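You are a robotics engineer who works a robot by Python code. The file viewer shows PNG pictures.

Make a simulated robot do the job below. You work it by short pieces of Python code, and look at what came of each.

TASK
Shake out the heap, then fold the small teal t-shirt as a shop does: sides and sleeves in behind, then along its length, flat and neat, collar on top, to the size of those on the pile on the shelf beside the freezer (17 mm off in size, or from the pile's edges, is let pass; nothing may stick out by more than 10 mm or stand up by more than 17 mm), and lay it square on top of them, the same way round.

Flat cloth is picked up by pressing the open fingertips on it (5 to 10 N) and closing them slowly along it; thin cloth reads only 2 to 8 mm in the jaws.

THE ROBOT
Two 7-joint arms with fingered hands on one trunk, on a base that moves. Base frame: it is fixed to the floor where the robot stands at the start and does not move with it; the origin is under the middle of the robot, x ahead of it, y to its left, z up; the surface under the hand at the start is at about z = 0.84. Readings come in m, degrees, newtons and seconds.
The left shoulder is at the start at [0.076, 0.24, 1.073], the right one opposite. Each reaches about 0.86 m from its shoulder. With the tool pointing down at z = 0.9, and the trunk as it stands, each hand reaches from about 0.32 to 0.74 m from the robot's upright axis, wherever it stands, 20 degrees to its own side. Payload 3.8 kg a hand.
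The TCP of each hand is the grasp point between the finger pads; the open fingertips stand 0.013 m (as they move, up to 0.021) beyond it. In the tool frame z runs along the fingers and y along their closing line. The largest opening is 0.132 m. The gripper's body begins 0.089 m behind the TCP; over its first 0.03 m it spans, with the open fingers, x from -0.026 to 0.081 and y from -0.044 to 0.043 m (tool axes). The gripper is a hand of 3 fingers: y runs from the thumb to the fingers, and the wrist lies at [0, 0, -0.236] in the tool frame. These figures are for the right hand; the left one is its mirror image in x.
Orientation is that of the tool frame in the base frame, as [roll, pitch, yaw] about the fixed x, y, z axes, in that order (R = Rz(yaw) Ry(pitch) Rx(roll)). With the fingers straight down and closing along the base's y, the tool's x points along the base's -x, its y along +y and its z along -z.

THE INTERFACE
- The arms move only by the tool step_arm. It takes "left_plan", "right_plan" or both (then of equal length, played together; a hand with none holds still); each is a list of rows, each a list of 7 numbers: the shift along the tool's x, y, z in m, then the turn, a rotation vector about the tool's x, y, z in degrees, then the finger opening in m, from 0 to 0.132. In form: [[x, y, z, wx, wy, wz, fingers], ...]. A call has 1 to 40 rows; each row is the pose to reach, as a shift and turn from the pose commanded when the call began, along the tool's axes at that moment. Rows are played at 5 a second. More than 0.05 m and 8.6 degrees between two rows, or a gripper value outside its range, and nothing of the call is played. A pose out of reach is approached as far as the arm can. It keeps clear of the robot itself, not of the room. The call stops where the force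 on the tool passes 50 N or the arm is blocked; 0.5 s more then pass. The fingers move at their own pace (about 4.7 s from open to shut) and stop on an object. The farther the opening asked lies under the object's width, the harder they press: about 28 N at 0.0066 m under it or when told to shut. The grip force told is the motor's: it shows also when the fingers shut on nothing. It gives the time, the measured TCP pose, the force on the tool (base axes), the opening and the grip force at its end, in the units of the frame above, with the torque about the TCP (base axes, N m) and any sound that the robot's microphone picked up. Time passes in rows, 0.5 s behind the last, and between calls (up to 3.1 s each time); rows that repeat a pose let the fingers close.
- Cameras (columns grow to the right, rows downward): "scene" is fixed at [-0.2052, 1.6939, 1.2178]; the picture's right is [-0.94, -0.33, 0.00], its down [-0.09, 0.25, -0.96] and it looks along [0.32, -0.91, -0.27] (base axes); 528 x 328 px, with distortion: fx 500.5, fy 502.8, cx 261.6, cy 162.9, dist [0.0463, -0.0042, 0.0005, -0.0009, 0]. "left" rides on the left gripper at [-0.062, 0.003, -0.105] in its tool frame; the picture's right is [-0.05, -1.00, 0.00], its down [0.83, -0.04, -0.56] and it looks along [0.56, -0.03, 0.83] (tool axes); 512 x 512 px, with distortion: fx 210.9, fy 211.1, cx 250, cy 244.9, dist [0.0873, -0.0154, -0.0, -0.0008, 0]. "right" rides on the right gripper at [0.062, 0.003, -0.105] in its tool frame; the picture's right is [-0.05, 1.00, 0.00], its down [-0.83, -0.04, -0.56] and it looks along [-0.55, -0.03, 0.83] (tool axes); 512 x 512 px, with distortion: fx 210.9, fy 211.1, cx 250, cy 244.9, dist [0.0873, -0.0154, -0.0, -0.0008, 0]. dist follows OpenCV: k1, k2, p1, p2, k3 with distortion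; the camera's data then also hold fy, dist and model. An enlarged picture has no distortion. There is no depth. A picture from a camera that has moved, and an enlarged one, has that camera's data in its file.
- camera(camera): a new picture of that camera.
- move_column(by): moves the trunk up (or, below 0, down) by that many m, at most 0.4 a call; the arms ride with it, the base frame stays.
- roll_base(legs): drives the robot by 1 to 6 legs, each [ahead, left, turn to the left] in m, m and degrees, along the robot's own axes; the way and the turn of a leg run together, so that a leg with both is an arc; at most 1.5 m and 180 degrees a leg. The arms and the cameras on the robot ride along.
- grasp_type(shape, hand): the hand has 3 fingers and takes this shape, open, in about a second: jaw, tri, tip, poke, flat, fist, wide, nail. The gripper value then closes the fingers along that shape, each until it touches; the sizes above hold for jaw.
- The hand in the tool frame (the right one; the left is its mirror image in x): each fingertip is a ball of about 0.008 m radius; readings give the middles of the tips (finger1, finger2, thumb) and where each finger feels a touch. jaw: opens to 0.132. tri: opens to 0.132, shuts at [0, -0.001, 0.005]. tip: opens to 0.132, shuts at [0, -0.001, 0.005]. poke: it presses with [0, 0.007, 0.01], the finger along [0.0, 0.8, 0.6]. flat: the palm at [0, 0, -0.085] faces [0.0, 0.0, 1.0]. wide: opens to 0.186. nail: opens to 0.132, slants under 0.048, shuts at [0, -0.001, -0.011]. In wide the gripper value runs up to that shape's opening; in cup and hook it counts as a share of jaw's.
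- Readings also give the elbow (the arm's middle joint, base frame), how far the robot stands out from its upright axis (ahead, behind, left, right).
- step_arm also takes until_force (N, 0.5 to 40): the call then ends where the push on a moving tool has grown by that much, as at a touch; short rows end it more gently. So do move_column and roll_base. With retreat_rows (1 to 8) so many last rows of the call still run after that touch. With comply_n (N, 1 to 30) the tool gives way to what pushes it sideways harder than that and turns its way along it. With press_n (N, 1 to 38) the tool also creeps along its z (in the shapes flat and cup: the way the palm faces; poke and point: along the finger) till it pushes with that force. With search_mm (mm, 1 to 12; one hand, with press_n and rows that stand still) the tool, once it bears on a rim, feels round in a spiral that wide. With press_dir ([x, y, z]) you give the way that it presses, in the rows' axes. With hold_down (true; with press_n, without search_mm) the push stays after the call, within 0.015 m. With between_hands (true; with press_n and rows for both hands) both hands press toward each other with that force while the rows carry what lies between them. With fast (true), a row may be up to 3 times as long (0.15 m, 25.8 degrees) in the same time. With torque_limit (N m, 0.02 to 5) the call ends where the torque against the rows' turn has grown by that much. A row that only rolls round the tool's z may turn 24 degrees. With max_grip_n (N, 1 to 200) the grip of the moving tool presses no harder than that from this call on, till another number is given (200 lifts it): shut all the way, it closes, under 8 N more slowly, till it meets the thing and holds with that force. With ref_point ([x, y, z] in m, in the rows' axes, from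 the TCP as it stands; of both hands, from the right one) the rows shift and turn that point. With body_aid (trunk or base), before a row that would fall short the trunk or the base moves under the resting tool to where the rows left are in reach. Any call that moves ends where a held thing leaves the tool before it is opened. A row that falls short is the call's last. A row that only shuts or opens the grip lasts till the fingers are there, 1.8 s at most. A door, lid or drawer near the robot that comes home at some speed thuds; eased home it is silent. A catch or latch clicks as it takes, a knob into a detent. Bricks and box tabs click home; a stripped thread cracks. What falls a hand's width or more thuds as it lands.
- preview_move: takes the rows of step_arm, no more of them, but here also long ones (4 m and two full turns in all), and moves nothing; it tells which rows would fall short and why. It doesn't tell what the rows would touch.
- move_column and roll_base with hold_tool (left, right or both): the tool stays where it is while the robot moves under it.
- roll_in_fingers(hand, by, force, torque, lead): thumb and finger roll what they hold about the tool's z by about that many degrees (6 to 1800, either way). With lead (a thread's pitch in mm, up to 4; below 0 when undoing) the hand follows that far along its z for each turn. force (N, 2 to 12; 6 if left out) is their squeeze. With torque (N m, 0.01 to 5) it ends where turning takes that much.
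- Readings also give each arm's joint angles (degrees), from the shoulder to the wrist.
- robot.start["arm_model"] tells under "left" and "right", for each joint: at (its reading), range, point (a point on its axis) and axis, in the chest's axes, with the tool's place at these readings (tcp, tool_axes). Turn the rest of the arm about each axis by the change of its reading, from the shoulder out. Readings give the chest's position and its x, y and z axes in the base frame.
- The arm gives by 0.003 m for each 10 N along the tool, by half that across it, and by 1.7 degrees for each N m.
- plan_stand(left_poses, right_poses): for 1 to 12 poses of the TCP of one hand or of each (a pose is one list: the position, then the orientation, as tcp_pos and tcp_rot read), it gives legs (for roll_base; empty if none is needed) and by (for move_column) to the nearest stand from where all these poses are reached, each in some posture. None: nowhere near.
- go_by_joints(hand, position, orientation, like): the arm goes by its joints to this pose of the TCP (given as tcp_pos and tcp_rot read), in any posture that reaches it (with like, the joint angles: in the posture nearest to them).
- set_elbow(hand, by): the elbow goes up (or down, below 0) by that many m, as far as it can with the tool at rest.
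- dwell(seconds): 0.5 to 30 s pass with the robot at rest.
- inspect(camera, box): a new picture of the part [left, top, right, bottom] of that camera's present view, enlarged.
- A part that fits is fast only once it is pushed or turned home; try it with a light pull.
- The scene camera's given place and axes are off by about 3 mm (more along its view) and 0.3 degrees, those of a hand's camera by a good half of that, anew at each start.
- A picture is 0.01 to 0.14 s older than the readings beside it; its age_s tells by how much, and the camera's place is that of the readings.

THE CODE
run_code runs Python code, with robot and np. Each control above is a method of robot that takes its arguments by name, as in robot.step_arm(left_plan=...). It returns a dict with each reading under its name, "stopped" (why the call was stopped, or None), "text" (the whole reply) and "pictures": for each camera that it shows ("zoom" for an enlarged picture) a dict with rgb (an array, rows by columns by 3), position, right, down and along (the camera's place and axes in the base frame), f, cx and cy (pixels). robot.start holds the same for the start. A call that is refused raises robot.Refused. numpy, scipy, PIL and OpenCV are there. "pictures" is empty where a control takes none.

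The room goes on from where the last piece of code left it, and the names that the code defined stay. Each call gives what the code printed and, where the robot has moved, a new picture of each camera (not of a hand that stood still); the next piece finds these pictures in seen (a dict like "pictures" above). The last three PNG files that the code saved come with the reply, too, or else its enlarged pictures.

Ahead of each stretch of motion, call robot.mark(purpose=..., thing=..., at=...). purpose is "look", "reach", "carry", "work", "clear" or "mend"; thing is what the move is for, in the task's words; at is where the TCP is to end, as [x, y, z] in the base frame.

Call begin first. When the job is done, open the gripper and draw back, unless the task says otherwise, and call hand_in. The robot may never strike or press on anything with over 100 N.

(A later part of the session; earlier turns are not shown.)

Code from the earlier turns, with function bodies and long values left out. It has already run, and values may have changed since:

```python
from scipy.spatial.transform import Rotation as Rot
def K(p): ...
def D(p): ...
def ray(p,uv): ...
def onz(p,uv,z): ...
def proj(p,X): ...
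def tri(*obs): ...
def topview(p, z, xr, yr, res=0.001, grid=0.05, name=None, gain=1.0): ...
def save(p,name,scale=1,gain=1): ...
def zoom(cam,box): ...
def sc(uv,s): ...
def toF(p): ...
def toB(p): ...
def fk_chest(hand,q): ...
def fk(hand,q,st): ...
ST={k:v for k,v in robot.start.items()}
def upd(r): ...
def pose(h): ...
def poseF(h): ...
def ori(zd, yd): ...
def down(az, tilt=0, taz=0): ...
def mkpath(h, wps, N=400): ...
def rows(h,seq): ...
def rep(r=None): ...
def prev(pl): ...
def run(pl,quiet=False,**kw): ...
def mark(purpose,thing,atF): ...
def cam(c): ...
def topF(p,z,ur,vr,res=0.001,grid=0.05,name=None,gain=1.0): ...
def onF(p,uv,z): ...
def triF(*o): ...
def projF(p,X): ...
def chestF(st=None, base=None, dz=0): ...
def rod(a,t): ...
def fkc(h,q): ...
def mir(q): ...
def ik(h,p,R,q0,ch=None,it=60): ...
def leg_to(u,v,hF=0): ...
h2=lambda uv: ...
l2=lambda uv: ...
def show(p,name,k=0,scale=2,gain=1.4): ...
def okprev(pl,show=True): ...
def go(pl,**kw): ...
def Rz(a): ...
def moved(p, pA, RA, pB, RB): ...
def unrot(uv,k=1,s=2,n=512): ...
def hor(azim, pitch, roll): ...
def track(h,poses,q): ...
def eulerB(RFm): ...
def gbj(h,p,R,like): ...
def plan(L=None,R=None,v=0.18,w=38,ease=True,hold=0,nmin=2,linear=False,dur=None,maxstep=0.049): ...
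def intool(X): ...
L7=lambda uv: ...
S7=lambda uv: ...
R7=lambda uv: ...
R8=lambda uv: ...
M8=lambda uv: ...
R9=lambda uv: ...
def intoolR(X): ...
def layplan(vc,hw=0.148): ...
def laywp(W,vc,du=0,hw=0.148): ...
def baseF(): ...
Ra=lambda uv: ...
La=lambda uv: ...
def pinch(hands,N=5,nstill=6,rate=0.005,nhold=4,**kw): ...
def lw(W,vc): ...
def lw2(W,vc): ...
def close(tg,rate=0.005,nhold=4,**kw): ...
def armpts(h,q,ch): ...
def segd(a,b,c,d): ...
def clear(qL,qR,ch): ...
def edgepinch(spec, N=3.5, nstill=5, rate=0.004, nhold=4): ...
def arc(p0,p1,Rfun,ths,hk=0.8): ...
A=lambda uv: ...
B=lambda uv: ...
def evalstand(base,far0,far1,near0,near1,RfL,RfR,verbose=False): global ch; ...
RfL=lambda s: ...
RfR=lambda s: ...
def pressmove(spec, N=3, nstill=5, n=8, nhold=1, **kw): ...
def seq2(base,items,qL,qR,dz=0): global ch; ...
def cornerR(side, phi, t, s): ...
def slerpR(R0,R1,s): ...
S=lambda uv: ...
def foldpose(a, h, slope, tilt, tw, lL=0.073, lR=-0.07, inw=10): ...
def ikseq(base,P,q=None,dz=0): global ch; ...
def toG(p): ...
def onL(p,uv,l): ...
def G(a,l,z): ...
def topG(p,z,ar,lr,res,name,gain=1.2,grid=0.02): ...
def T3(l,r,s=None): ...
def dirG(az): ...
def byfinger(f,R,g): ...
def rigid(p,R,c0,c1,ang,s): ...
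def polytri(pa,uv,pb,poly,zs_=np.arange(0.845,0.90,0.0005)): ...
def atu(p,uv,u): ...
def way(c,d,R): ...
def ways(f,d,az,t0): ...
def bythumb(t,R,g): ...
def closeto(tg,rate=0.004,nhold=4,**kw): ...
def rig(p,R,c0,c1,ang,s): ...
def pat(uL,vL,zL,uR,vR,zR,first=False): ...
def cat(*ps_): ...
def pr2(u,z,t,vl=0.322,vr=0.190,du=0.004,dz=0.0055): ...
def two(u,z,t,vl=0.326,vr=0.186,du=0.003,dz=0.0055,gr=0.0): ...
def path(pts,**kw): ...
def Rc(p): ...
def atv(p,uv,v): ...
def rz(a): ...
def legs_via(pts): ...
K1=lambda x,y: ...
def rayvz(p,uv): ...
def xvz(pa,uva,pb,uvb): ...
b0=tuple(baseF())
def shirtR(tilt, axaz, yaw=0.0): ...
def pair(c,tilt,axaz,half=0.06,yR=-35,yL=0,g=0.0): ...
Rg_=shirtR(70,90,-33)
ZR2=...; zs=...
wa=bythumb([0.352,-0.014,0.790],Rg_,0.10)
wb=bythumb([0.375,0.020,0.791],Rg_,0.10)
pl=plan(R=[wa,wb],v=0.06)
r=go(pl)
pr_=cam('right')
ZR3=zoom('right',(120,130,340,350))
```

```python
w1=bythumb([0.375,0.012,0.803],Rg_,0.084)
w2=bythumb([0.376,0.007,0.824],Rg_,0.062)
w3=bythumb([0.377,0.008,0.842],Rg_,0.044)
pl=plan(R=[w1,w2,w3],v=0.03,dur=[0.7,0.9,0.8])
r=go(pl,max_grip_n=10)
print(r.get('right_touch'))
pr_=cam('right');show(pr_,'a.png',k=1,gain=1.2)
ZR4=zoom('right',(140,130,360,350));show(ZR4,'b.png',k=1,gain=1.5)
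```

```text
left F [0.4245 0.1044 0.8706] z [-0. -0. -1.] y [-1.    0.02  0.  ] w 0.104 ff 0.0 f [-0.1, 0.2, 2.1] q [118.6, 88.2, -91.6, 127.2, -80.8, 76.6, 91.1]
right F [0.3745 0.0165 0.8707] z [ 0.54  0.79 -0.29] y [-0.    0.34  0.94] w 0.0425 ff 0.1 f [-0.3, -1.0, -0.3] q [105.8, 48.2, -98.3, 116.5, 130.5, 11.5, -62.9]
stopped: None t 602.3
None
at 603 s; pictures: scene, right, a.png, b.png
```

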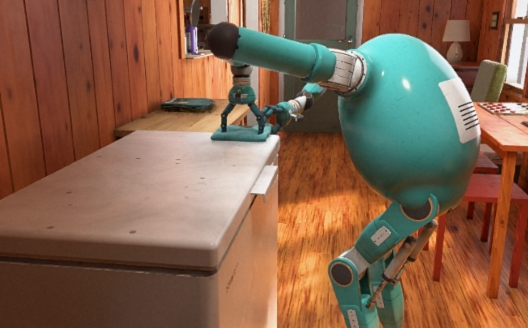

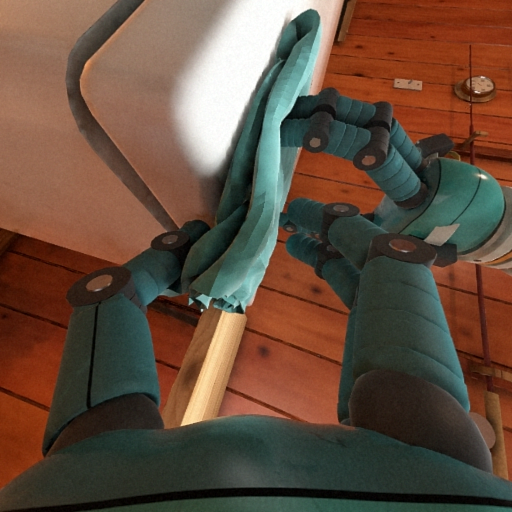

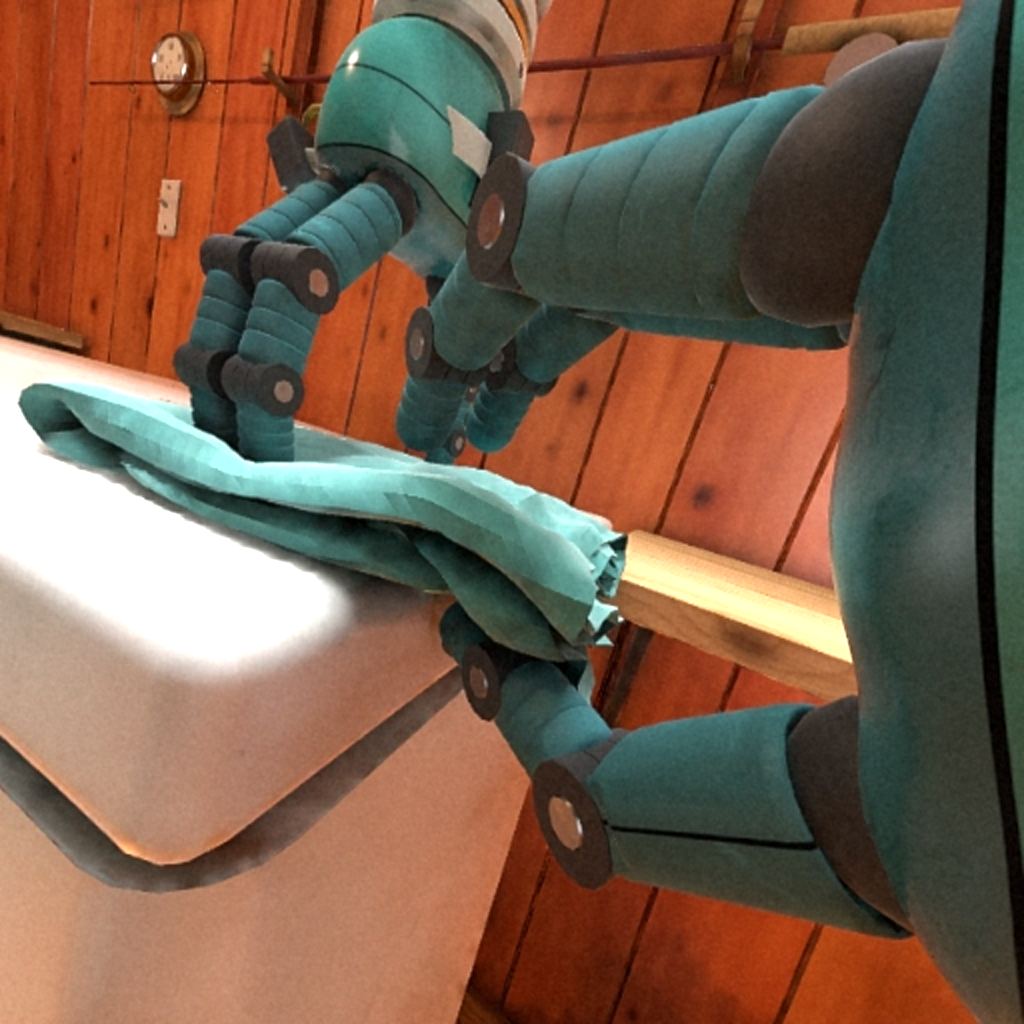

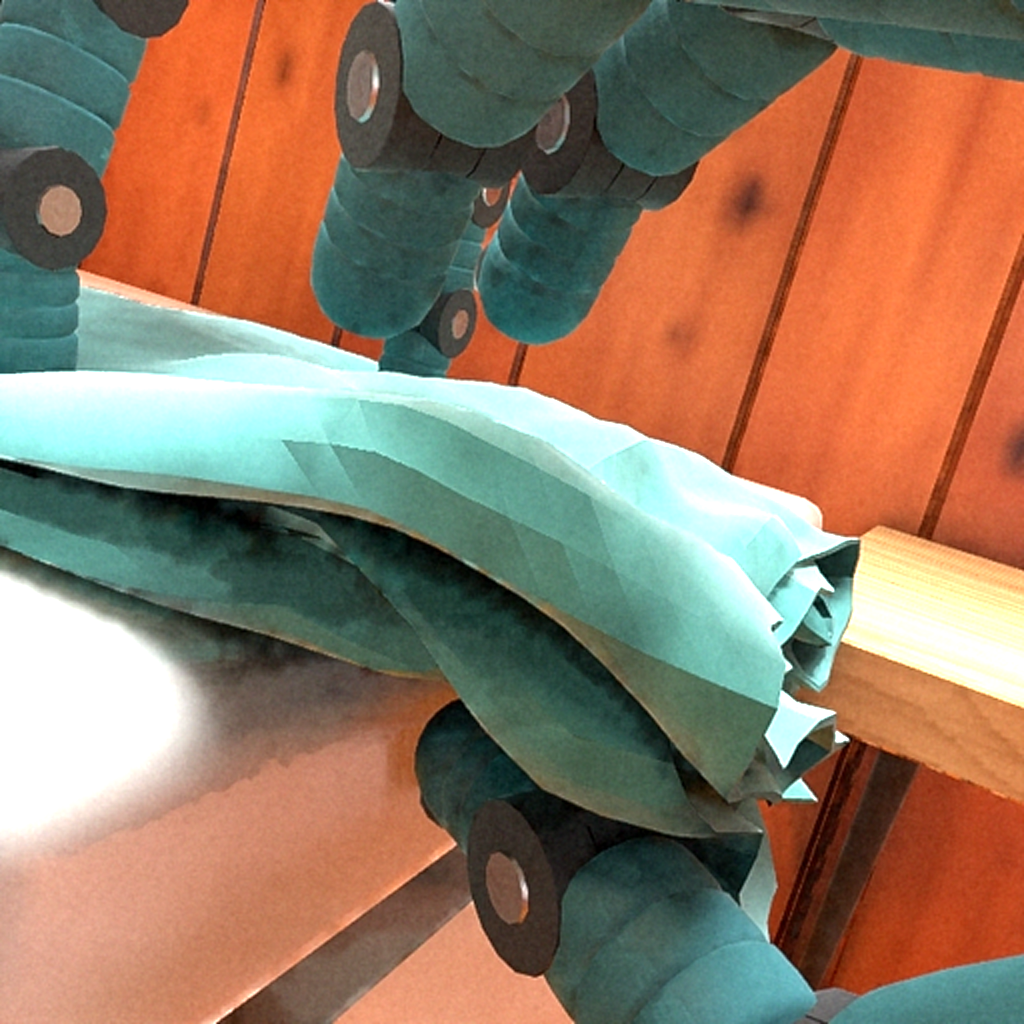

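```python
pt,_,_=bythumb([0.377,0.009,0.851],Rg_,0.008)
r=closeto({'right':(pt,Rg_)},rate=0.0045,nhold=4,max_grip_n=10)
print(r.get('right_touch'),r['right_fingertips'])
pr_=cam('right');show(pr_,'a.png',k=1,gain=1.2)
ZR4=zoom('right',(140,130,360,350));show(ZR4,'b.png',k=1,gain=1.5)
pl_=cam('left');show(pl_,'c.png')
```

```text
left F [0.4247 0.1042 0.8705] z [-0. -0. -1.] y [-1.    0.02  0.  ] w 0.1055 ff 0.1 f [0.5, -0.6, 2.4] q [118.6, 88.1, -91.6, 127.2, -80.8, 76.6, 91.2]
right F [0.375  0.0102 0.8648] z [ 0.55  0.79 -0.28] y [0.   0.34 0.94] w 0.0107 ff 9.6 f [-0.9, 0.4, 0.9] q [103.7, 48.8, -96.9, 115.9, 128.9, 10.2, -62.4]
stopped: None t 606.8
None [[0.0124, 0.0119, 0.0048], [-0.0119, 0.0109, 0.004], [0.0002, -0.0102, 0.002]]
at 607 s; pictures: scene, right, a.png, b.png, c.png
```

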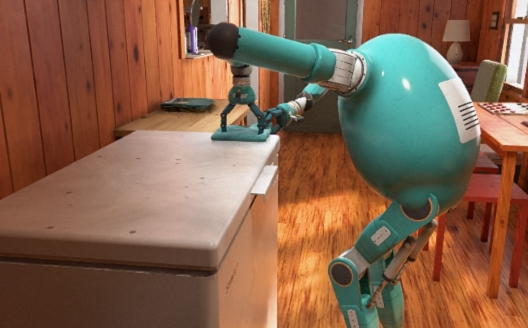

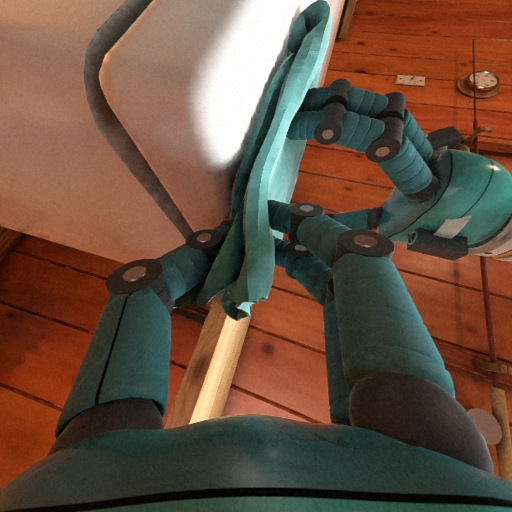

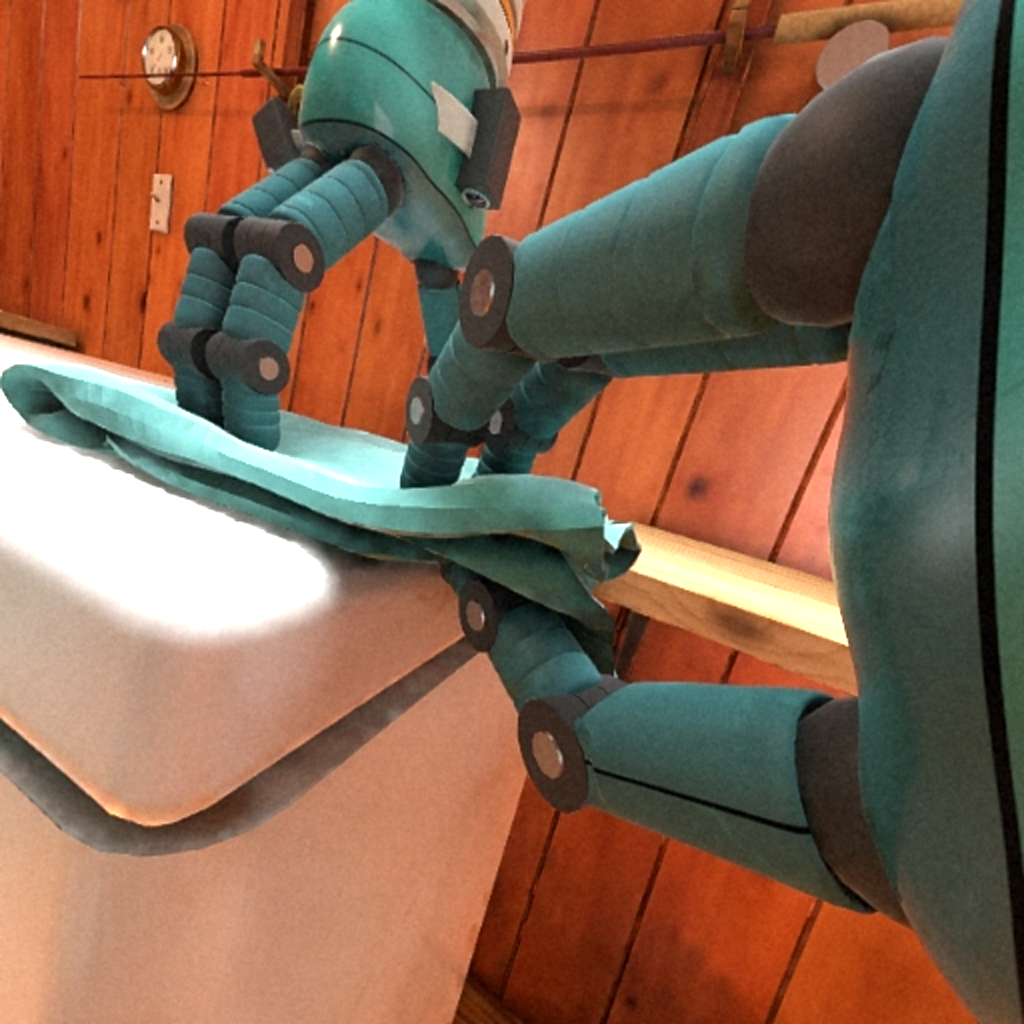

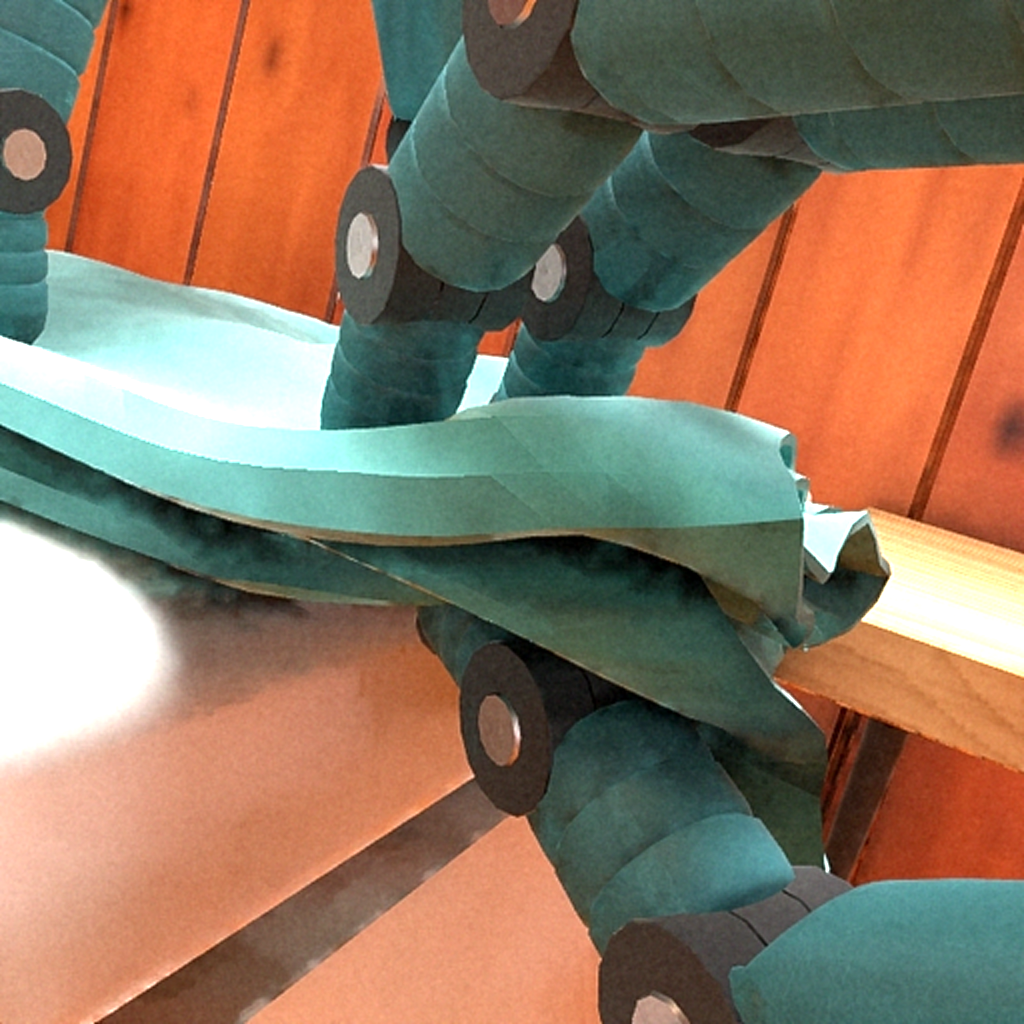

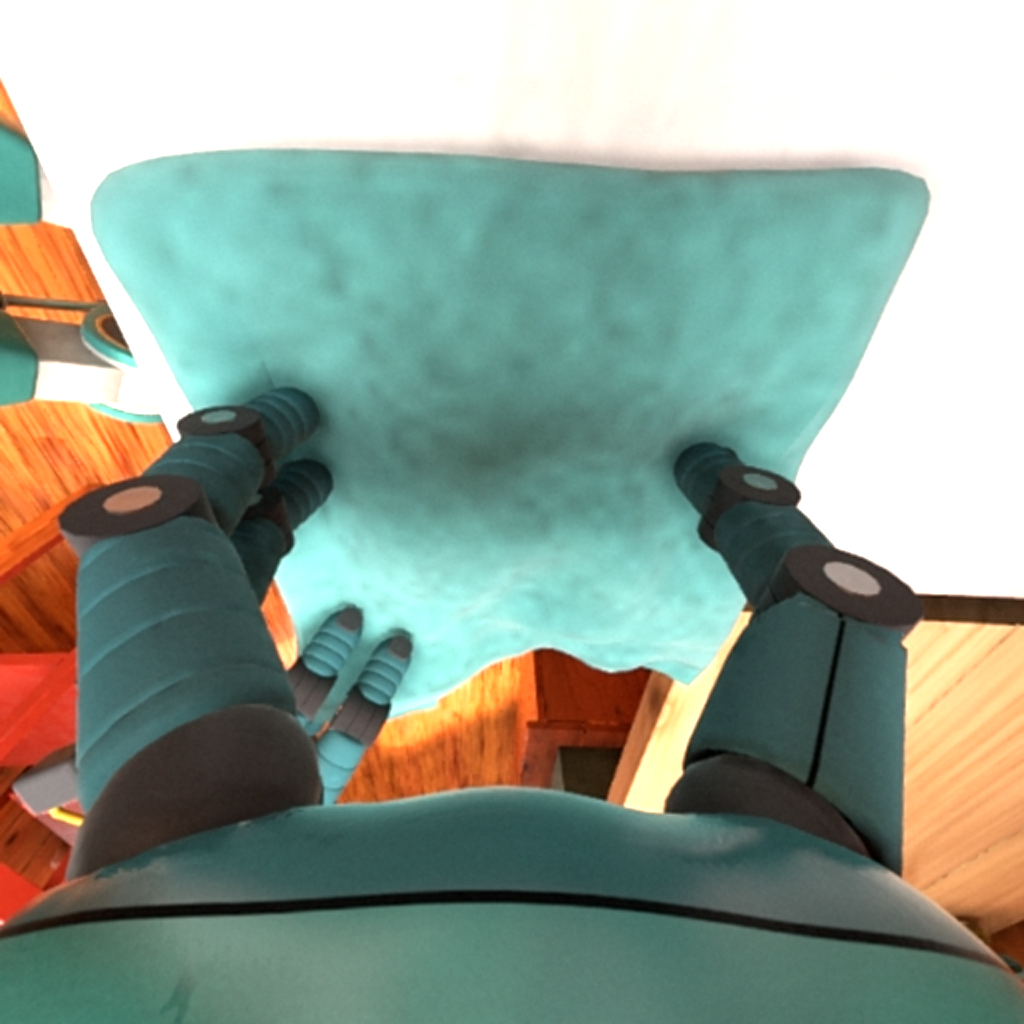

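```python
pRg,RRg=poseF('right')
def pair(c,tilt,axaz,half=0.058,yR=-33,yL=0,g=0.0,dz=0.0):
    s=np.array([np.cos(np.radians(axaz-90)),np.sin(np.radians(axaz-90)),0]);c=np.array(c,float)
    return (c+half*s-[0,0,dz],shirtR(tilt,axaz,yL),g),(c-half*s,shirtR(tilt,axaz,yR),g)
for base,dz in [(b0,0.06),((-0.07,0.0,-30),0),((-0.08,-0.04,-30),0),((-0.07,0.0,-20),0.0),((-0.09,-0.04,-20),0.04)]:
    print(np.round(base,3),dz)
    qs=(np.array([131.,36,-119,73,-64,99,-9]),np.array(ST['right_joint angles']))
    P=[((np.array([0.491,-0.02,0.85]),down(90,68,90)),(pRg,RRg)),((np.array([0.491,0.035,0.845]),down(90,68,90)),(pRg,RRg)),
       pair((0.433,0.012,0.865),70,90),pair((0.433,0.02,0.92),52,90),pair((0.433,0.05,0.99),30,90),pair((0.433,0.09,1.06),8,90),pair((0.44,0.06,1.08),0,110),pair((0.45,-0.05,1.08),0,140)]
    ikseq(base,P,q=qs,dz=dz)
```

```text
[ -0.061   0.092 -29.6  ] 0.06
[ 0.491 -0.02   0.85 ] [ 116.    5. -146.   31.  -55.  114.  -28.] 0.018 3.8 [0.375 0.01  0.865] [ 94.  45. -95. 109. 111.   9. -53.] 0.0 0.0 cl 0.109
[0.491 0.035 0.845] [ 115.   11. -140.   39.  -61.  114.  -24.] 0.0 0.0 [0.375 0.01  0.865] [ 95.  45. -96. 109. 110.  10. -51.] 0.0 0.0 cl 0.116
[0.491 0.012 0.865] [ 118.    8. -146.   39.  -55.  114.  -26.] 0.009 2.0 [0.375 0.012 0.865] [ 96.  45. -97. 109. 110.  10. -51.] 0.0 0.0 cl 0.112
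[0.491 0.02  0.92 ] [ 130.   28. -128.   63.  -61.  106.  -15.] 0.0 0.0 [0.375 0.02  0.92 ] [ 138.   35. -126.  119.  142.   25.  -58.] 0.0 0.0 cl 0.116
[0.491 0.05  0.99 ] [ 139.   54. -115.   89.  -66.   98.   -8.] 0.0 0.0 [0.375 0.05  0.99 ] [ 169.   22. -132.  118.  163.   13.  -56.] 0.005 1.5 cl 0.113
[0.491 0.09  1.06 ] [139.  79. -98. 103. -67.  97. -11.] 0.0 0.0 [0.375 0.09  1.06 ] [147.  23. -84. 106.  84. -65.   5.] 0.0 0.0 cl 0.116
[0.495 0.08  1.08 ] [137.  83. -91. 103. -66.  94.   8.] 0.0 0.0 [0.385 0.04  1.08 ] [137.  32. -75. 108.  84. -70. -28.] 0.0 0.0 cl 0.116
[ 0.487 -0.006  1.08 ] [ 147.   67. -106.   93.  -60.   86.   39.] 0.0 0.0 [ 0.413 -0.094  1.08 ] [117.  48. -61.  98. 101. -71. -92.] 0.0 0.0 cl 0.116
[ -0.07   0.   -30.  ] 0
[ 0.491 -0.02   0.85 ] [ 125.   25. -135.   62.  -63.  113.  -17.] 0.0 0.0 [0.375 0.01  0.865] [ 119.   30. -111.  112.  137.   28.  -56.] 0.0 0.0 cl 0.121
[0.491 0.035 0.845] [ 126.   34. -135.   75.  -67.  109.  -11.] 0.0 0.0 [0.375 0.01  0.865] [ 121.   30. -112.  112.  135.   29.  -53.] 0.0 0.0 cl 0.116
[0.491 0.012 0.865] [ 128.   30. -137.   70.  -64.  112.  -15.] 0.0 0.0 [0.375 0.012 0.865] [ 122.   29. -113.  112.  135.   29.  -53.] 0.0 0.0 cl 0.116
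[0.491 0.02  0.92 ] [ 139.   47. -128.   86.  -65.  106.  -11.] 0.0 0.0 [0.375 0.02  0.92 ] [ 155.   21. -125.  116.  152.   27.  -44.] 0.0 0.0 cl 0.116
[0.491 0.05  0.99 ] [ 146.   72. -115.  100.  -69.  106.  -13.] 0.0 0.0 [0.375 0.05  0.99 ] [151.  24. -94. 108.  76. -37.  24.] 0.0 0.0 cl 0.116
[0.491 0.09  1.06 ] [145.  93. -96. 103. -67. 109. -20.] 0.0 0.0 [0.375 0.09  1.06 ] [147.   7. -68.  85.  83. -81.  -3.] 0.0 0.0 cl 0.116
[0.495 0.08  1.08 ] [142.  95. -88. 101. -65. 107.  -2.] 0.0 0.0 [0.385 0.04  1.08 ] [140.  15. -63.  90.  84. -82. -31.] 0.0 0.0 cl 0.116
[ 0.487 -0.006  1.08 ] [143.  82. -91.  97. -63. 102.  35.] 0.0 0.0 [ 0.413 -0.094  1.08 ] [125.  34. -57.  90.  98. -78. -83.] 0.0 0.0 cl 0.116
[ -0.08  -0.04 -30.  ] 0
[ 0.491 -0.02   0.85 ] [ 126.   32. -135.   70.  -67.  111.  -15.] 0.0 0.0 [0.375 0.01  0.865] [ 123.   22. -111.  108.  141.   30.  -55.] 0.0 0.0 cl 0.121
[0.491 0.035 0.845] [ 126.   41. -134.   81.  -71.  108.  -10.] 0.0 0.0 [0.375 0.01  0.865] [ 124.   22. -113.  108.  140.   32.  -52.] 0.0 0.0 cl 0.116
[0.491 0.012 0.865] [ 128.   37. -136.   77.  -68.  111.  -13.] 0.0 0.0 [0.375 0.012 0.865] [ 125.   21. -113.  107.  139.   32.  -51.] 0.0 0.0 cl 0.116
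[0.491 0.02  0.92 ] [ 139.   54. -128.   92.  -70.  106.  -12.] 0.0 0.0 [0.375 0.02  0.92 ] [ 158.   13. -124.  111.  154.   27.  -40.] 0.0 0.0 cl 0.116
[0.491 0.05  0.99 ] [ 146.   78. -115.  102.  -73.  107.  -16.] 0.0 0.0 [0.375 0.05  0.99 ] [148.  17. -90. 101.  76. -42.  22.] 0.0 0.0 cl 0.116
[0.491 0.09  1.06 ] [143.  98. -93. 103. -70. 111. -26.] 0.0 0.0 [0.375 0.09  1.06 ] [149.  -1. -67.  75.  82. -81.  -6.] 0.0 0.0 cl 0.116
[0.495 0.08  1.08 ] [139. 100. -86. 100. -67. 109.  -7.] 0.0 0.0 [0.385 0.04  1.08 ] [142.   8. -62.  81.  82. -82. -32.] 0.0 0.0 cl 0.116
[ 0.487 -0.006  1.08 ] [142.  88. -90.  98. -64. 104.  31.] 0.0 0.0 [ 0.413 -0.094  1.08 ] [127.  28. -57.  85.  96. -78. -81.] 0.0 0.0 cl 0.116
[ -0.07   0.   -20.  ] 0.0
[ 0.491 -0.02   0.85 ] [ 125.    5. -146.   41.  -57.  114.  -31.] 0.001 0.3 [0.375 0.01  0.865] [ 118.   41. -113.  121.  142.   35.  -63.] 0.0 0.0 cl 0.12
[0.491 0.035 0.845] [ 126.   18. -136.   59.  -67.  112.  -21.] 0.0 0.0 [0.375 0.01  0.865] [ 119.   40. -115.  121.  141.   36.  -61.] 0.0 0.0 cl 0.116
[0.491 0.012 0.865] [ 127.   12. -141.   52.  -62.  114.  -26.] 0.0 0.0 [0.375 0.012 0.865] [ 120.   39. -115.  121.  141.   36.  -60.] 0.0 0.0 cl 0.116
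[0.491 0.02  0.92 ] [ 139.   30. -128.   72.  -63.  106.  -20.] 0.0 0.0 [0.375 0.02  0.92 ] [ 156.   28. -130.  125.  159.   34.  -50.] 0.0 0.0 cl 0.116
[0.491 0.05  0.99 ] [ 146.   55. -115.   88.  -66.  102.  -19.] 0.0 0.0 [0.375 0.05  0.99 ] [ 169.   25. -128.  111.  163.    3.  -50.] 0.031 9.0 cl 0.093
[0.491 0.09  1.06 ] [146.  77. -99.  94. -65. 103. -25.] 0.0 0.0 [0.375 0.09  1.06 ] [151.  18. -78.  93.  89. -76.   5.] 0.0 0.0 cl 0.116
[0.495 0.08  1.08 ] [144.  79. -93.  92. -63. 101.  -6.] 0.0 0.0 [0.385 0.04  1.08 ] [141.  26. -68.  98.  86. -82. -23.] 0.0 0.0 cl 0.116
[ 0.487 -0.006  1.08 ] [145.  67. -94.  86. -61.  98.  30.] 0.0 0.0 [ 0.413 -0.094  1.08 ] [124.  48. -58. 100. 100. -76. -76.] 0.0 0.0 cl 0.116
[ -0.09  -0.04 -20.  ] 0.04
[ 0.491 -0.02   0.85 ] [ 117.   12. -135.   41.  -72.  114.  -29.] 0.0 0.0 [0.375 0.01  0.865] [ 113.   31. -111.  110.  142.   35.  -64.] 0.0 0.0 cl 0.121
[0.491 0.035 0.845] [ 119.   23. -133.   59.  -75.  109.  -21.] 0.0 0.0 [0.375 0.01  0.865] [ 114.   31. -113.  110.  141.   35.  -62.] 0.0 0.0 cl 0.116
[0.491 0.012 0.865] [ 120.   18. -134.   53.  -73.  113.  -25.] 0.0 0.0 [0.375 0.012 0.865] [ 114.   30. -113.  110.  141.   36.  -61.] 0.0 0.0 cl 0.116
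[0.491 0.02  0.92 ] [ 133.   36. -127.   75.  -71.  104.  -19.] 0.0 0.0 [0.375 0.02  0.92 ] [ 151.   18. -129.  116.  160.   36.  -48.] 0.0 0.0 cl 0.116
[0.491 0.05  0.99 ] [ 140.   60. -114.   91.  -72.  100.  -21.] 0.0 0.0 [0.375 0.05  0.99 ] [ 169.   13. -129.  103.  163.    5.  -43.] 0.024 6.8 cl 0.097
[0.491 0.09  1.06 ] [140.  82. -99.  96. -70.  99. -30.] 0.0 0.0 [0.375 0.09  1.06 ] [152.  10. -84.  85.  89. -70.   5.] 0.0 0.0 cl 0.116
[0.495 0.08  1.08 ] [138.  85. -93.  94. -67.  98. -12.] 0.0 0.0 [0.385 0.04  1.08 ] [141.  19. -73.  92.  83. -76. -22.] 0.0 0.0 cl 0.116
[ 0.487 -0.006  1.08 ] [140.  73. -95.  90. -64.  95.  26.] 0.0 0.0 [ 0.413 -0.094  1.08 ] [123.  41. -63.  98.  94. -72. -73.] 0.0 0.0 cl 0.116
at 607 s; pictures: none, as the robot has not moved
```

```python
W=[pair((0.433,0.02,0.92),52,90),pair((0.433,0.05,0.99),30,90),pair((0.433,0.09,1.06),8,90),pair((0.44,0.06,1.08),0,110),pair((0.45,-0.05,1.08),0,140)]
pl=plan(R=[w[1] for w in W],v=0.1,w=25)
okprev(pl)
for tl in (58,62,66):
    Rl=down(90,tl,90)
    L=[(np.array([0.43,0.10,0.93]),down(176),0.106),(np.array([0.475,0.06,0.95]),down(135,15,90),0.106),(np.array([0.491,0.0,0.92]),down(95,40,90),0.106),bythumb([0.491,-0.048,0.81],Rl,0.106),bythumb([0.491,-0.035,0.786],Rl,0.106),bythumb([0.491,0.012,0.786],Rl,0.106),bythumb([0.491,0.006,0.846],Rl,0.01)]
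    pl=plan(L=L,v=0.2,w=40)
    print(tl);okprev(pl)
```

```text
26 rows: ['right hand would fall short: row 9, 10, 11, 12, 13, 14, 15, 16, 17, 18, 19, 20 (row 9: joint 1, 5 at its end (1 is at the shoulder); short by 0.016 m and 5.0 degrees; another posture of the arm reaches the last pose; with body_aid the robot looks for a place from which the rows are in reach)']
58
35 rows: ['every row is in reach']
62
36 rows: ['left hand would fall short: row 17 (row 17: joint 3, 6 at its end (1 is at the shoulder); short by 0.005 m and 1.0 degrees; another posture of the arm reaches the last pose; with body_aid the robot looks for a place from which the rows are in reach)']
66
36 rows: ['left hand would fall short: row 17, 18 (row 17: joint 3, 6 at its end (1 is at the shoulder); short by 0.015 m and 6.0 degrees; another posture of the arm reaches the last pose; with body_aid the robot looks for a place from which the rows are in reach)']
at 607 s; pictures: scene
```

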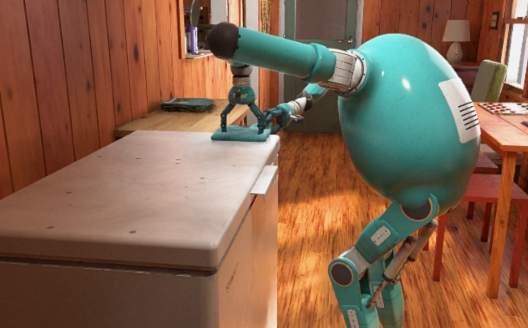

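```python
def selfmotion(h,p,R,q,ch,sgn,n=40,step=4):
    C,c=ch;out=[]
    q=np.array(q,float);prev=None
    for k in range(n):
        J=[]
        pp,RR,pts,ax=fkc(h,q)
        for i in range(7):
            dq=q.copy();dq[i]+=0.01;p2,R2,_,_=fkc(h,dq)
            J.append(np.r_[(p2-pp)/0.01,Rot.from_matrix(R2@RR.T).as_rotvec()/0.01])
        nv=np.linalg.svd(np.array(J).T)[2][-1]
        if prev is None: nv=nv*np.sign(nv[2])*sgn
        elif nv@prev<0: nv=-nv
        prev=nv
        q=q+step*nv
        pc=C.T@(np.array(p)-c);Rt=C.T@R
        for it in range(3):
            pp,RR,pts,ax=fkc(h,q);e=np.r_[pc-pp,Rot.from_matrix(Rt@RR.T).as_rotvec()]
            q=q+np.linalg.pinv(np.array(J).T)@e
        out.append((q.copy(),C@pts[3]+c))
    return out
ch=chestF()
print('elbow now',toF(ST['right_elbow']))
for q,e in selfmotion('right',pRg,RRg,ST['right_joint angles'],ch,+1,n=70,step=5)[::4]: print(q.round(0),e.round(3))
```

```text
elbow now [ 0.1017 -0.4079  1.0541]
[103.  49. -96. 116. 132.  10. -66.] [ 0.099 -0.408  1.05 ]
[100.  49. -92. 116. 145.   8. -80.] [ 0.093 -0.411  1.037]
[ 98.  49. -90. 116. 158.   7. -95.] [ 0.089 -0.412  1.028]
[  96.   49.  -88.  116.  172.    6. -109.] [ 0.086 -0.413  1.021]
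[  94.   49.  -86.  116.  185.    6. -124.] [ 0.083 -0.413  1.014]
[  93.   49.  -84.  116.  199.    7. -138.] [ 0.08  -0.413  1.006]
[  91.   49.  -81.  116.  212.    7. -153.] [ 0.076 -0.413  0.997]
[  88.   48.  -78.  116.  225.    9. -167.] [ 0.071 -0.413  0.985]
[  84.   47.  -73.  116.  237.   12. -181.] [ 0.063 -0.41   0.966]
[  77.   45.  -65.  116.  246.   19. -194.] [ 0.05  -0.402  0.934]
[  69.   40.  -55.  115.  250.   28. -204.] [ 0.034 -0.383  0.892]
[  61.   33.  -44.  115.  250.   39. -211.] [ 0.018 -0.351  0.848]
[  54.   24.  -34.  115.  248.   50. -218.] [ 0.005 -0.306  0.81 ]
[  48.   14.  -25.  114.  244.   62. -224.] [-0.002 -0.251  0.782]
[  44.    3.  -17.  114.  239.   73. -230.] [-0.004 -0.19   0.768]
[  41.   -9.  -10.  114.  233.   84. -238.] [-0.    -0.127  0.769]
[  40.  -20.   -2.  114.  227.   93. -246.] [ 0.009 -0.069  0.784]
[  40.  -31.    7.  114.  219.  101. -254.] [ 0.022 -0.019  0.81 ]
at 607 s; pictures: none, as the robot has not moved
```

```python
def pv(L,R):
    r=robot.preview_move(left_plan=rows('left',L),right_plan=rows('right',R))
    return [x for x in r['text'].split('\n') if 'fingertips at' not in x]
Rl=down(90,58,90)
Lpre=[(np.array([0.43,0.10,0.93]),down(176),0.106),(np.array([0.475,0.06,0.95]),down(135,15,90),0.106),(np.array([0.491,0.0,0.92]),down(95,40,90),0.106),bythumb([0.491,-0.048,0.81],Rl,0.106),bythumb([0.491,-0.035,0.786],Rl,0.106),bythumb([0.491,0.012,0.786],Rl,0.106),bythumb([0.491,0.006,0.846],Rl,0.01)]
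Rpre=[(pRg,RRg,0.0)]*len(Lpre)
for nm,W in {
 'A':[((0.433,0.02,0.885),58,100),((0.44,0.03,0.93),45,110),((0.445,0.05,0.99),28,115),((0.45,0.07,1.06),8,120),((0.45,0.0,1.08),0,140),((0.45,-0.1,1.08),0,160)],
 'B':[((0.44,0.02,0.88),55,105),((0.45,0.03,0.92),40,115),((0.46,0.05,0.99),25,120),((0.46,0.07,1.06),8,125),((0.45,0.0,1.08),0,140),((0.45,-0.1,1.08),0,160)],
 'C':[((0.46,0.02,0.88),55,98),((0.48,0.03,0.92),40,105),((0.49,0.05,0.99),25,112),((0.49,0.07,1.06),8,120),((0.47,0.0,1.08),0,140),((0.45,-0.1,1.08),0,160)],
 }.items():
    P=[pair(*w) for w in W]
    print(nm,pv(Lpre+[p[0] for p in P],Rpre+[p[1] for p in P]))
```

```text
A ['every row is in reach']
B ['every row is in reach']
C ['every row is in reach']
at 607 s; pictures: scene
```

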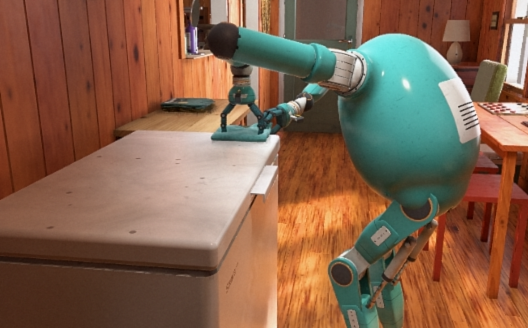

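```python
p0,R0=poseF('left')
Rl=down(90,58,90)
L=[(np.array([p0[0],p0[1],0.90]),R0,0.106),(np.array([0.44,0.095,0.935]),down(168,3,90),0.106),(np.array([0.478,0.055,0.95]),down(130,18,90),0.106),(np.array([0.490,0.005,0.925]),down(95,42,90),0.106),bythumb([0.490,-0.050,0.812],Rl,0.106)]
pl=plan(L=L,v=[0.06,0.15,0.15,0.15,0.08],w=36)
mark('reach','t-shirt open end, far corner',[0.491,0.012,0.86])
r=go(pl,until_force=12) if False else go(pl)
pl_=cam('left');PL3=pl_;show(pl_,'a.png',k=3,gain=1.3)
ZL3=zoom('left',(110,130,330,350));show(ZL3,'b.png',k=3,gain=1.5)
pr_=cam('right');PR5=pr_
ZR5=zoom('right',(150,220,310,380));show(ZR5,'c.png',k=1,gain=1.5)
```

```text
left F [ 0.49   -0.0214  0.8659] z [-0.    0.85 -0.53] y [-0.    0.53  0.85] w 0.1051 ff 0.0 f [-1.3, -1.0, 0.6] q [125.4, 13.9, -133.1, 40.5, -58.6, 115.9, -24.7]
right F [0.3752 0.0102 0.8644] z [ 0.55  0.79 -0.29] y [0.   0.34 0.94] w 0.0107 ff 9.7 f [-0.8, -0.2, 0.8] q [103.5, 48.8, -96.9, 115.8, 128.8, 10.1, -62.4]
stopped: None t 611.7
at 612 s; pictures: scene, left, a.png, b.png, c.png
```

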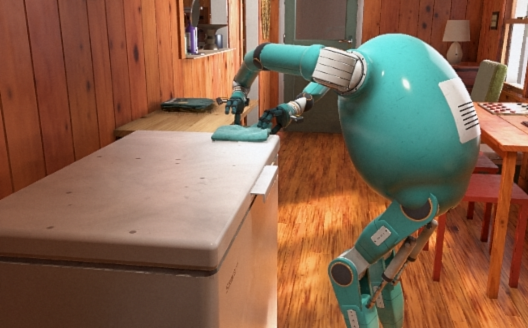

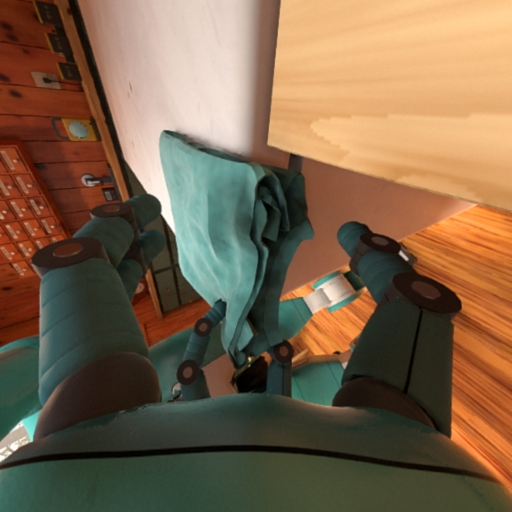

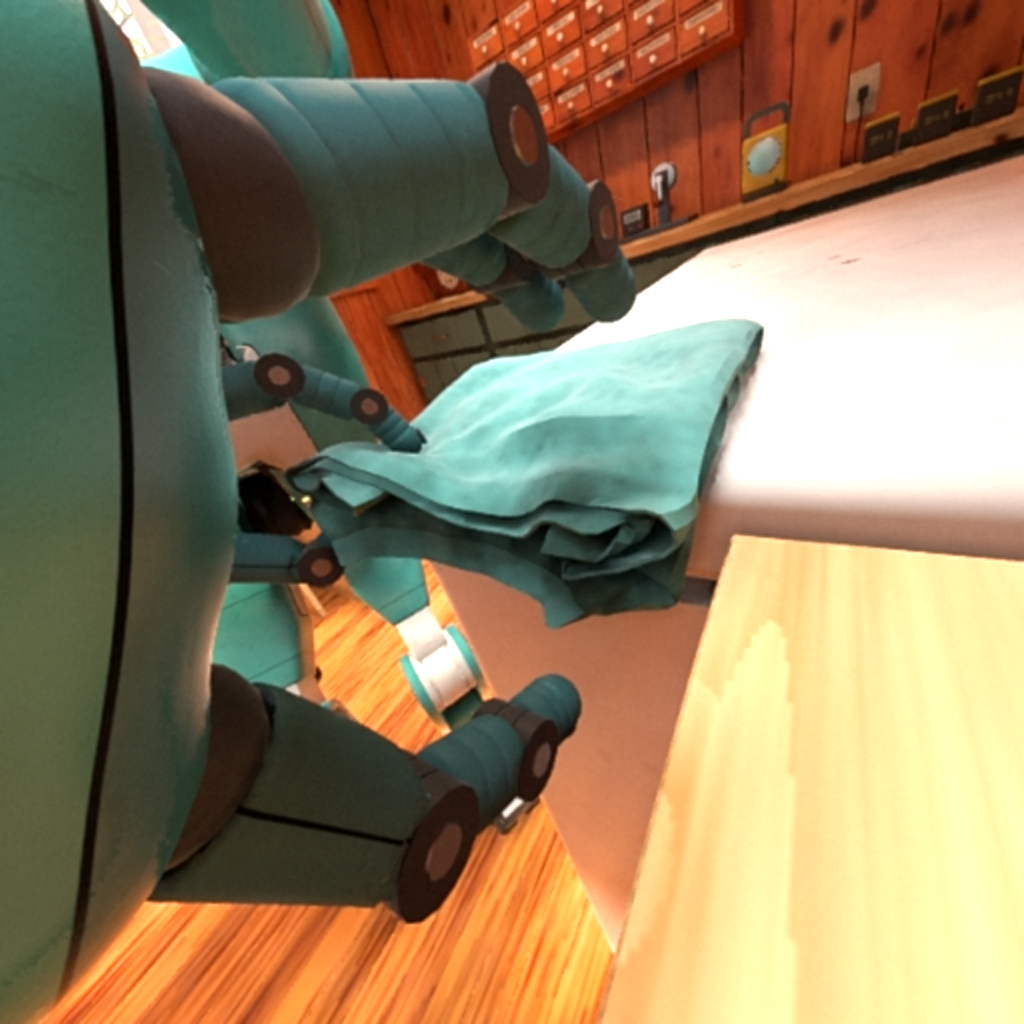

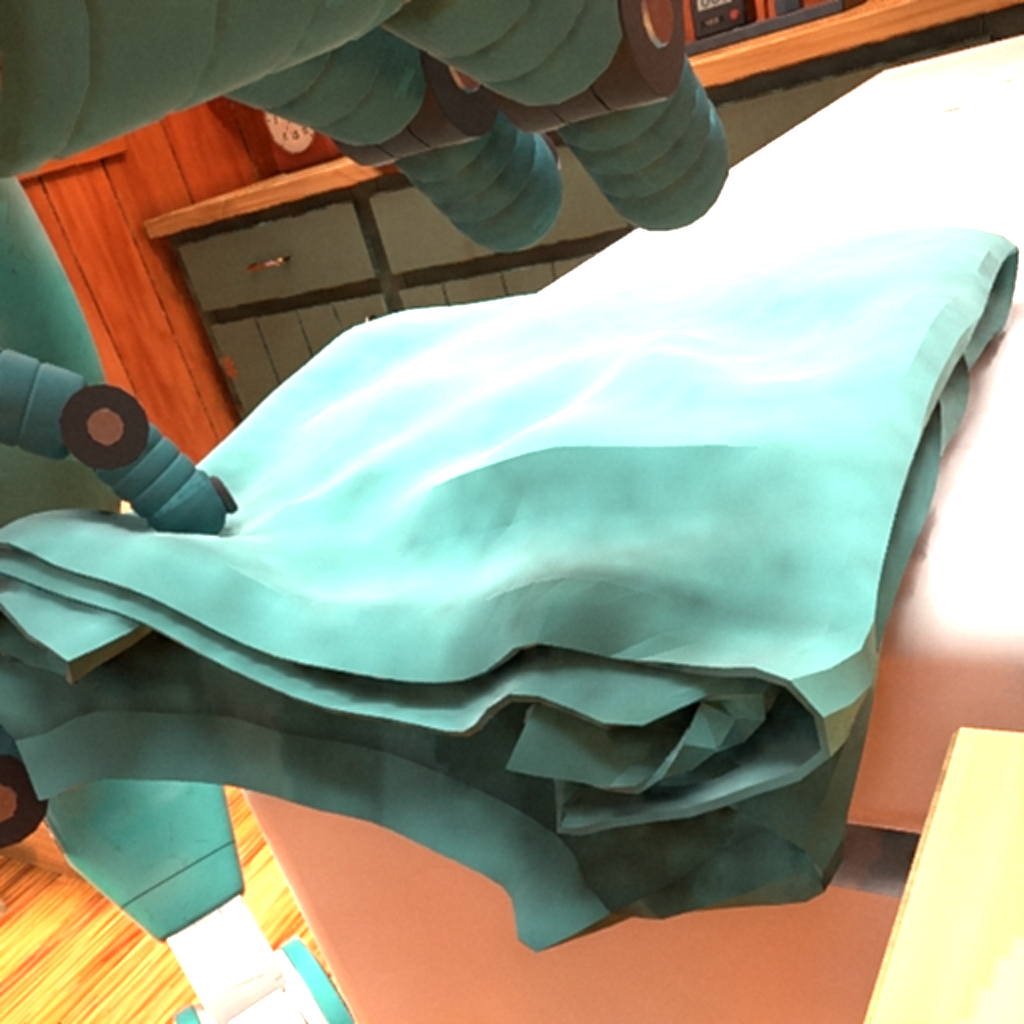

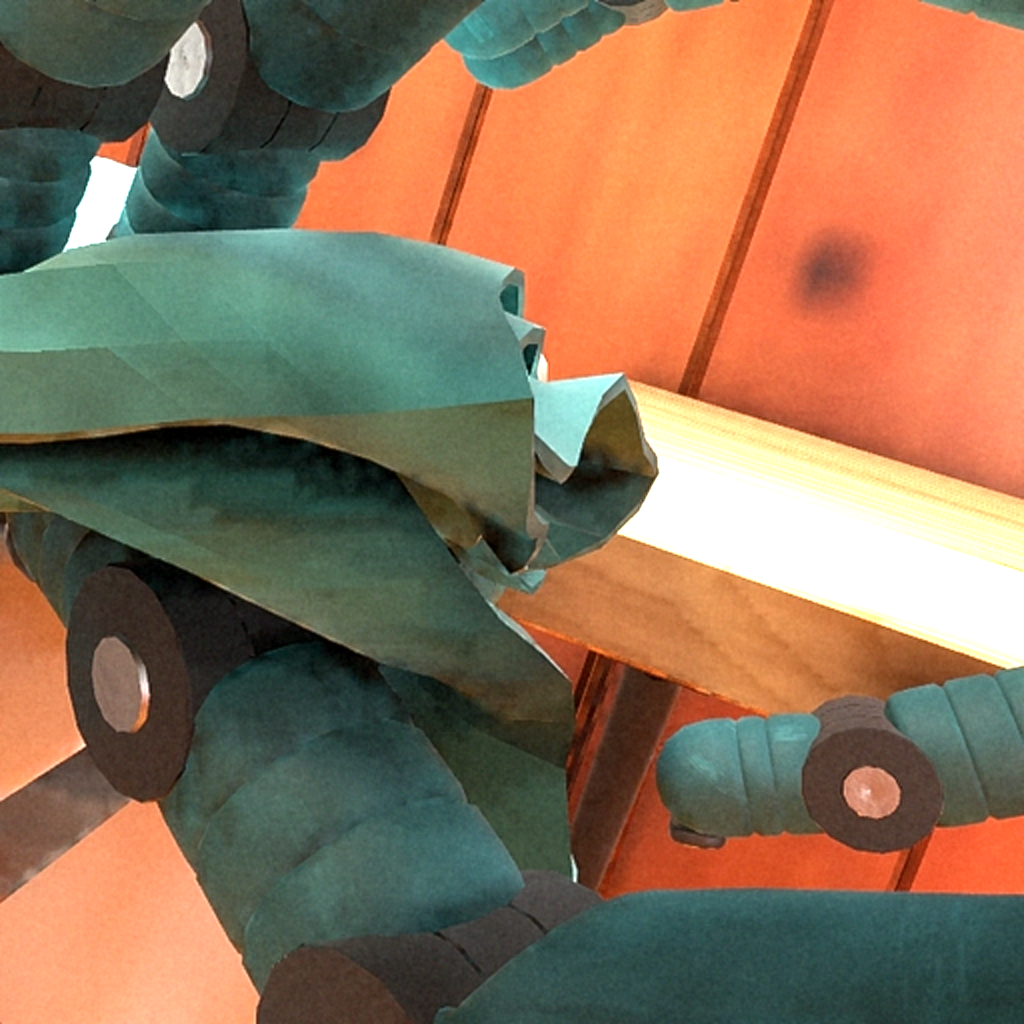

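```python
K3=lambda x,y:(y,1023-x)
for nm,xy,us in [('far neck',(537,950),(0.468,0.472,0.476)),('far shoulder',(825,888),(0.508,0.512,0.516)),('shoulder mid',(660,918),(0.485,0.49,0.495)),('hem corner',(822,735),(0.514,0.518,0.522))]:
    print(nm,[atu(ZL3,K3(*xy),u) for u in us])
print('lid lower edge',onF(ZL3,S(K3(880,828)),0.790),atv(ZL3,K3(880,828),0.03))
print('shelf corner',onF(ZL3,S(K3(960,729)),0.838))
print('hem',triF((ZL3,S(K3(826,745))),(ZR5,S(K1(657,470)))))
print('thumb seen by right',atu(ZR5,K1(708,775),0.49), 'told',poseF('left')[0]+poseF('left')[1]@np.array(ST['left_fingertips'][2]))
print('right fingers seen by left', atu(ZL3,K3(190,500),0.385), poseF('right')[0]+poseF('right')[1]@np.array(ST['right_fingertips'][1]))
```

```text
far neck [array([ 0.468 , -0.0149,  0.8   ]), array([ 0.472 , -0.0194,  0.8059]), array([ 0.476 , -0.0238,  0.8118])]
far shoulder [array([0.508 , 0.014 , 0.7969]), array([0.512 , 0.0031, 0.8083]), array([ 0.516 , -0.0079,  0.8198])]
shoulder mid [array([ 0.485 , -0.0019,  0.7993]), array([ 0.49  , -0.0098,  0.8085]), array([ 0.495 , -0.0176,  0.8178])]
hem corner [array([0.514 , 0.0047, 0.8365]), array([ 0.518 , -0.0069,  0.8456]), array([ 0.522 , -0.0186,  0.8547])]
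lid lower edge [0.5111 0.038  0.79  ] [0.5134 0.03   0.7974]
shelf corner [0.5314 0.007  0.838 ]
hem (array([ 0.5252, -0.0306,  0.8579]), [0.0039, 0.0039])
thumb seen by right [ 0.49   -0.0556  0.8166] told [ 0.4891 -0.0513  0.8115]
right fingers seen by left [0.385  0.0197 0.8692] [0.3874 0.0109 0.8757]
at 612 s; pictures: none, as the robot has not moved
```

```python
wa=bythumb([0.493,-0.030,0.783],down(90,59,90),0.114)
wb=bythumb([0.494,0.017,0.779],down(90,64,90),0.114)
pl=plan(L=[wa,wb],v=0.05)
r=go(pl,until_force=8)
print(r.get('left_touch'))
pl_=cam('left');PL4=pl_;show(pl_,'a.png',k=3,gain=1.3)
ZL4=zoom('left',(170,130,390,350));show(ZL4,'b.png',k=3,gain=1.6)
```

```text
left F [0.4944 0.0418 0.8401] z [-0.    0.9  -0.43] y [-0.    0.43  0.9 ] w 0.1136 ff 0.1 f [-1.5, -1.0, 0.4] q [125.3, 19.4, -138.2, 55.0, -58.3, 110.7, -19.6]
right F [0.3751 0.0101 0.8643] z [ 0.55  0.79 -0.28] y [0.   0.34 0.94] w 0.0107 ff 10.2 f [-0.6, -0.5, 1.0] q [103.2, 48.7, -96.8, 115.7, 128.7, 10.0, -62.4]
stopped: None t 615.5
None
at 616 s; pictures: scene, left, a.png, b.png
```

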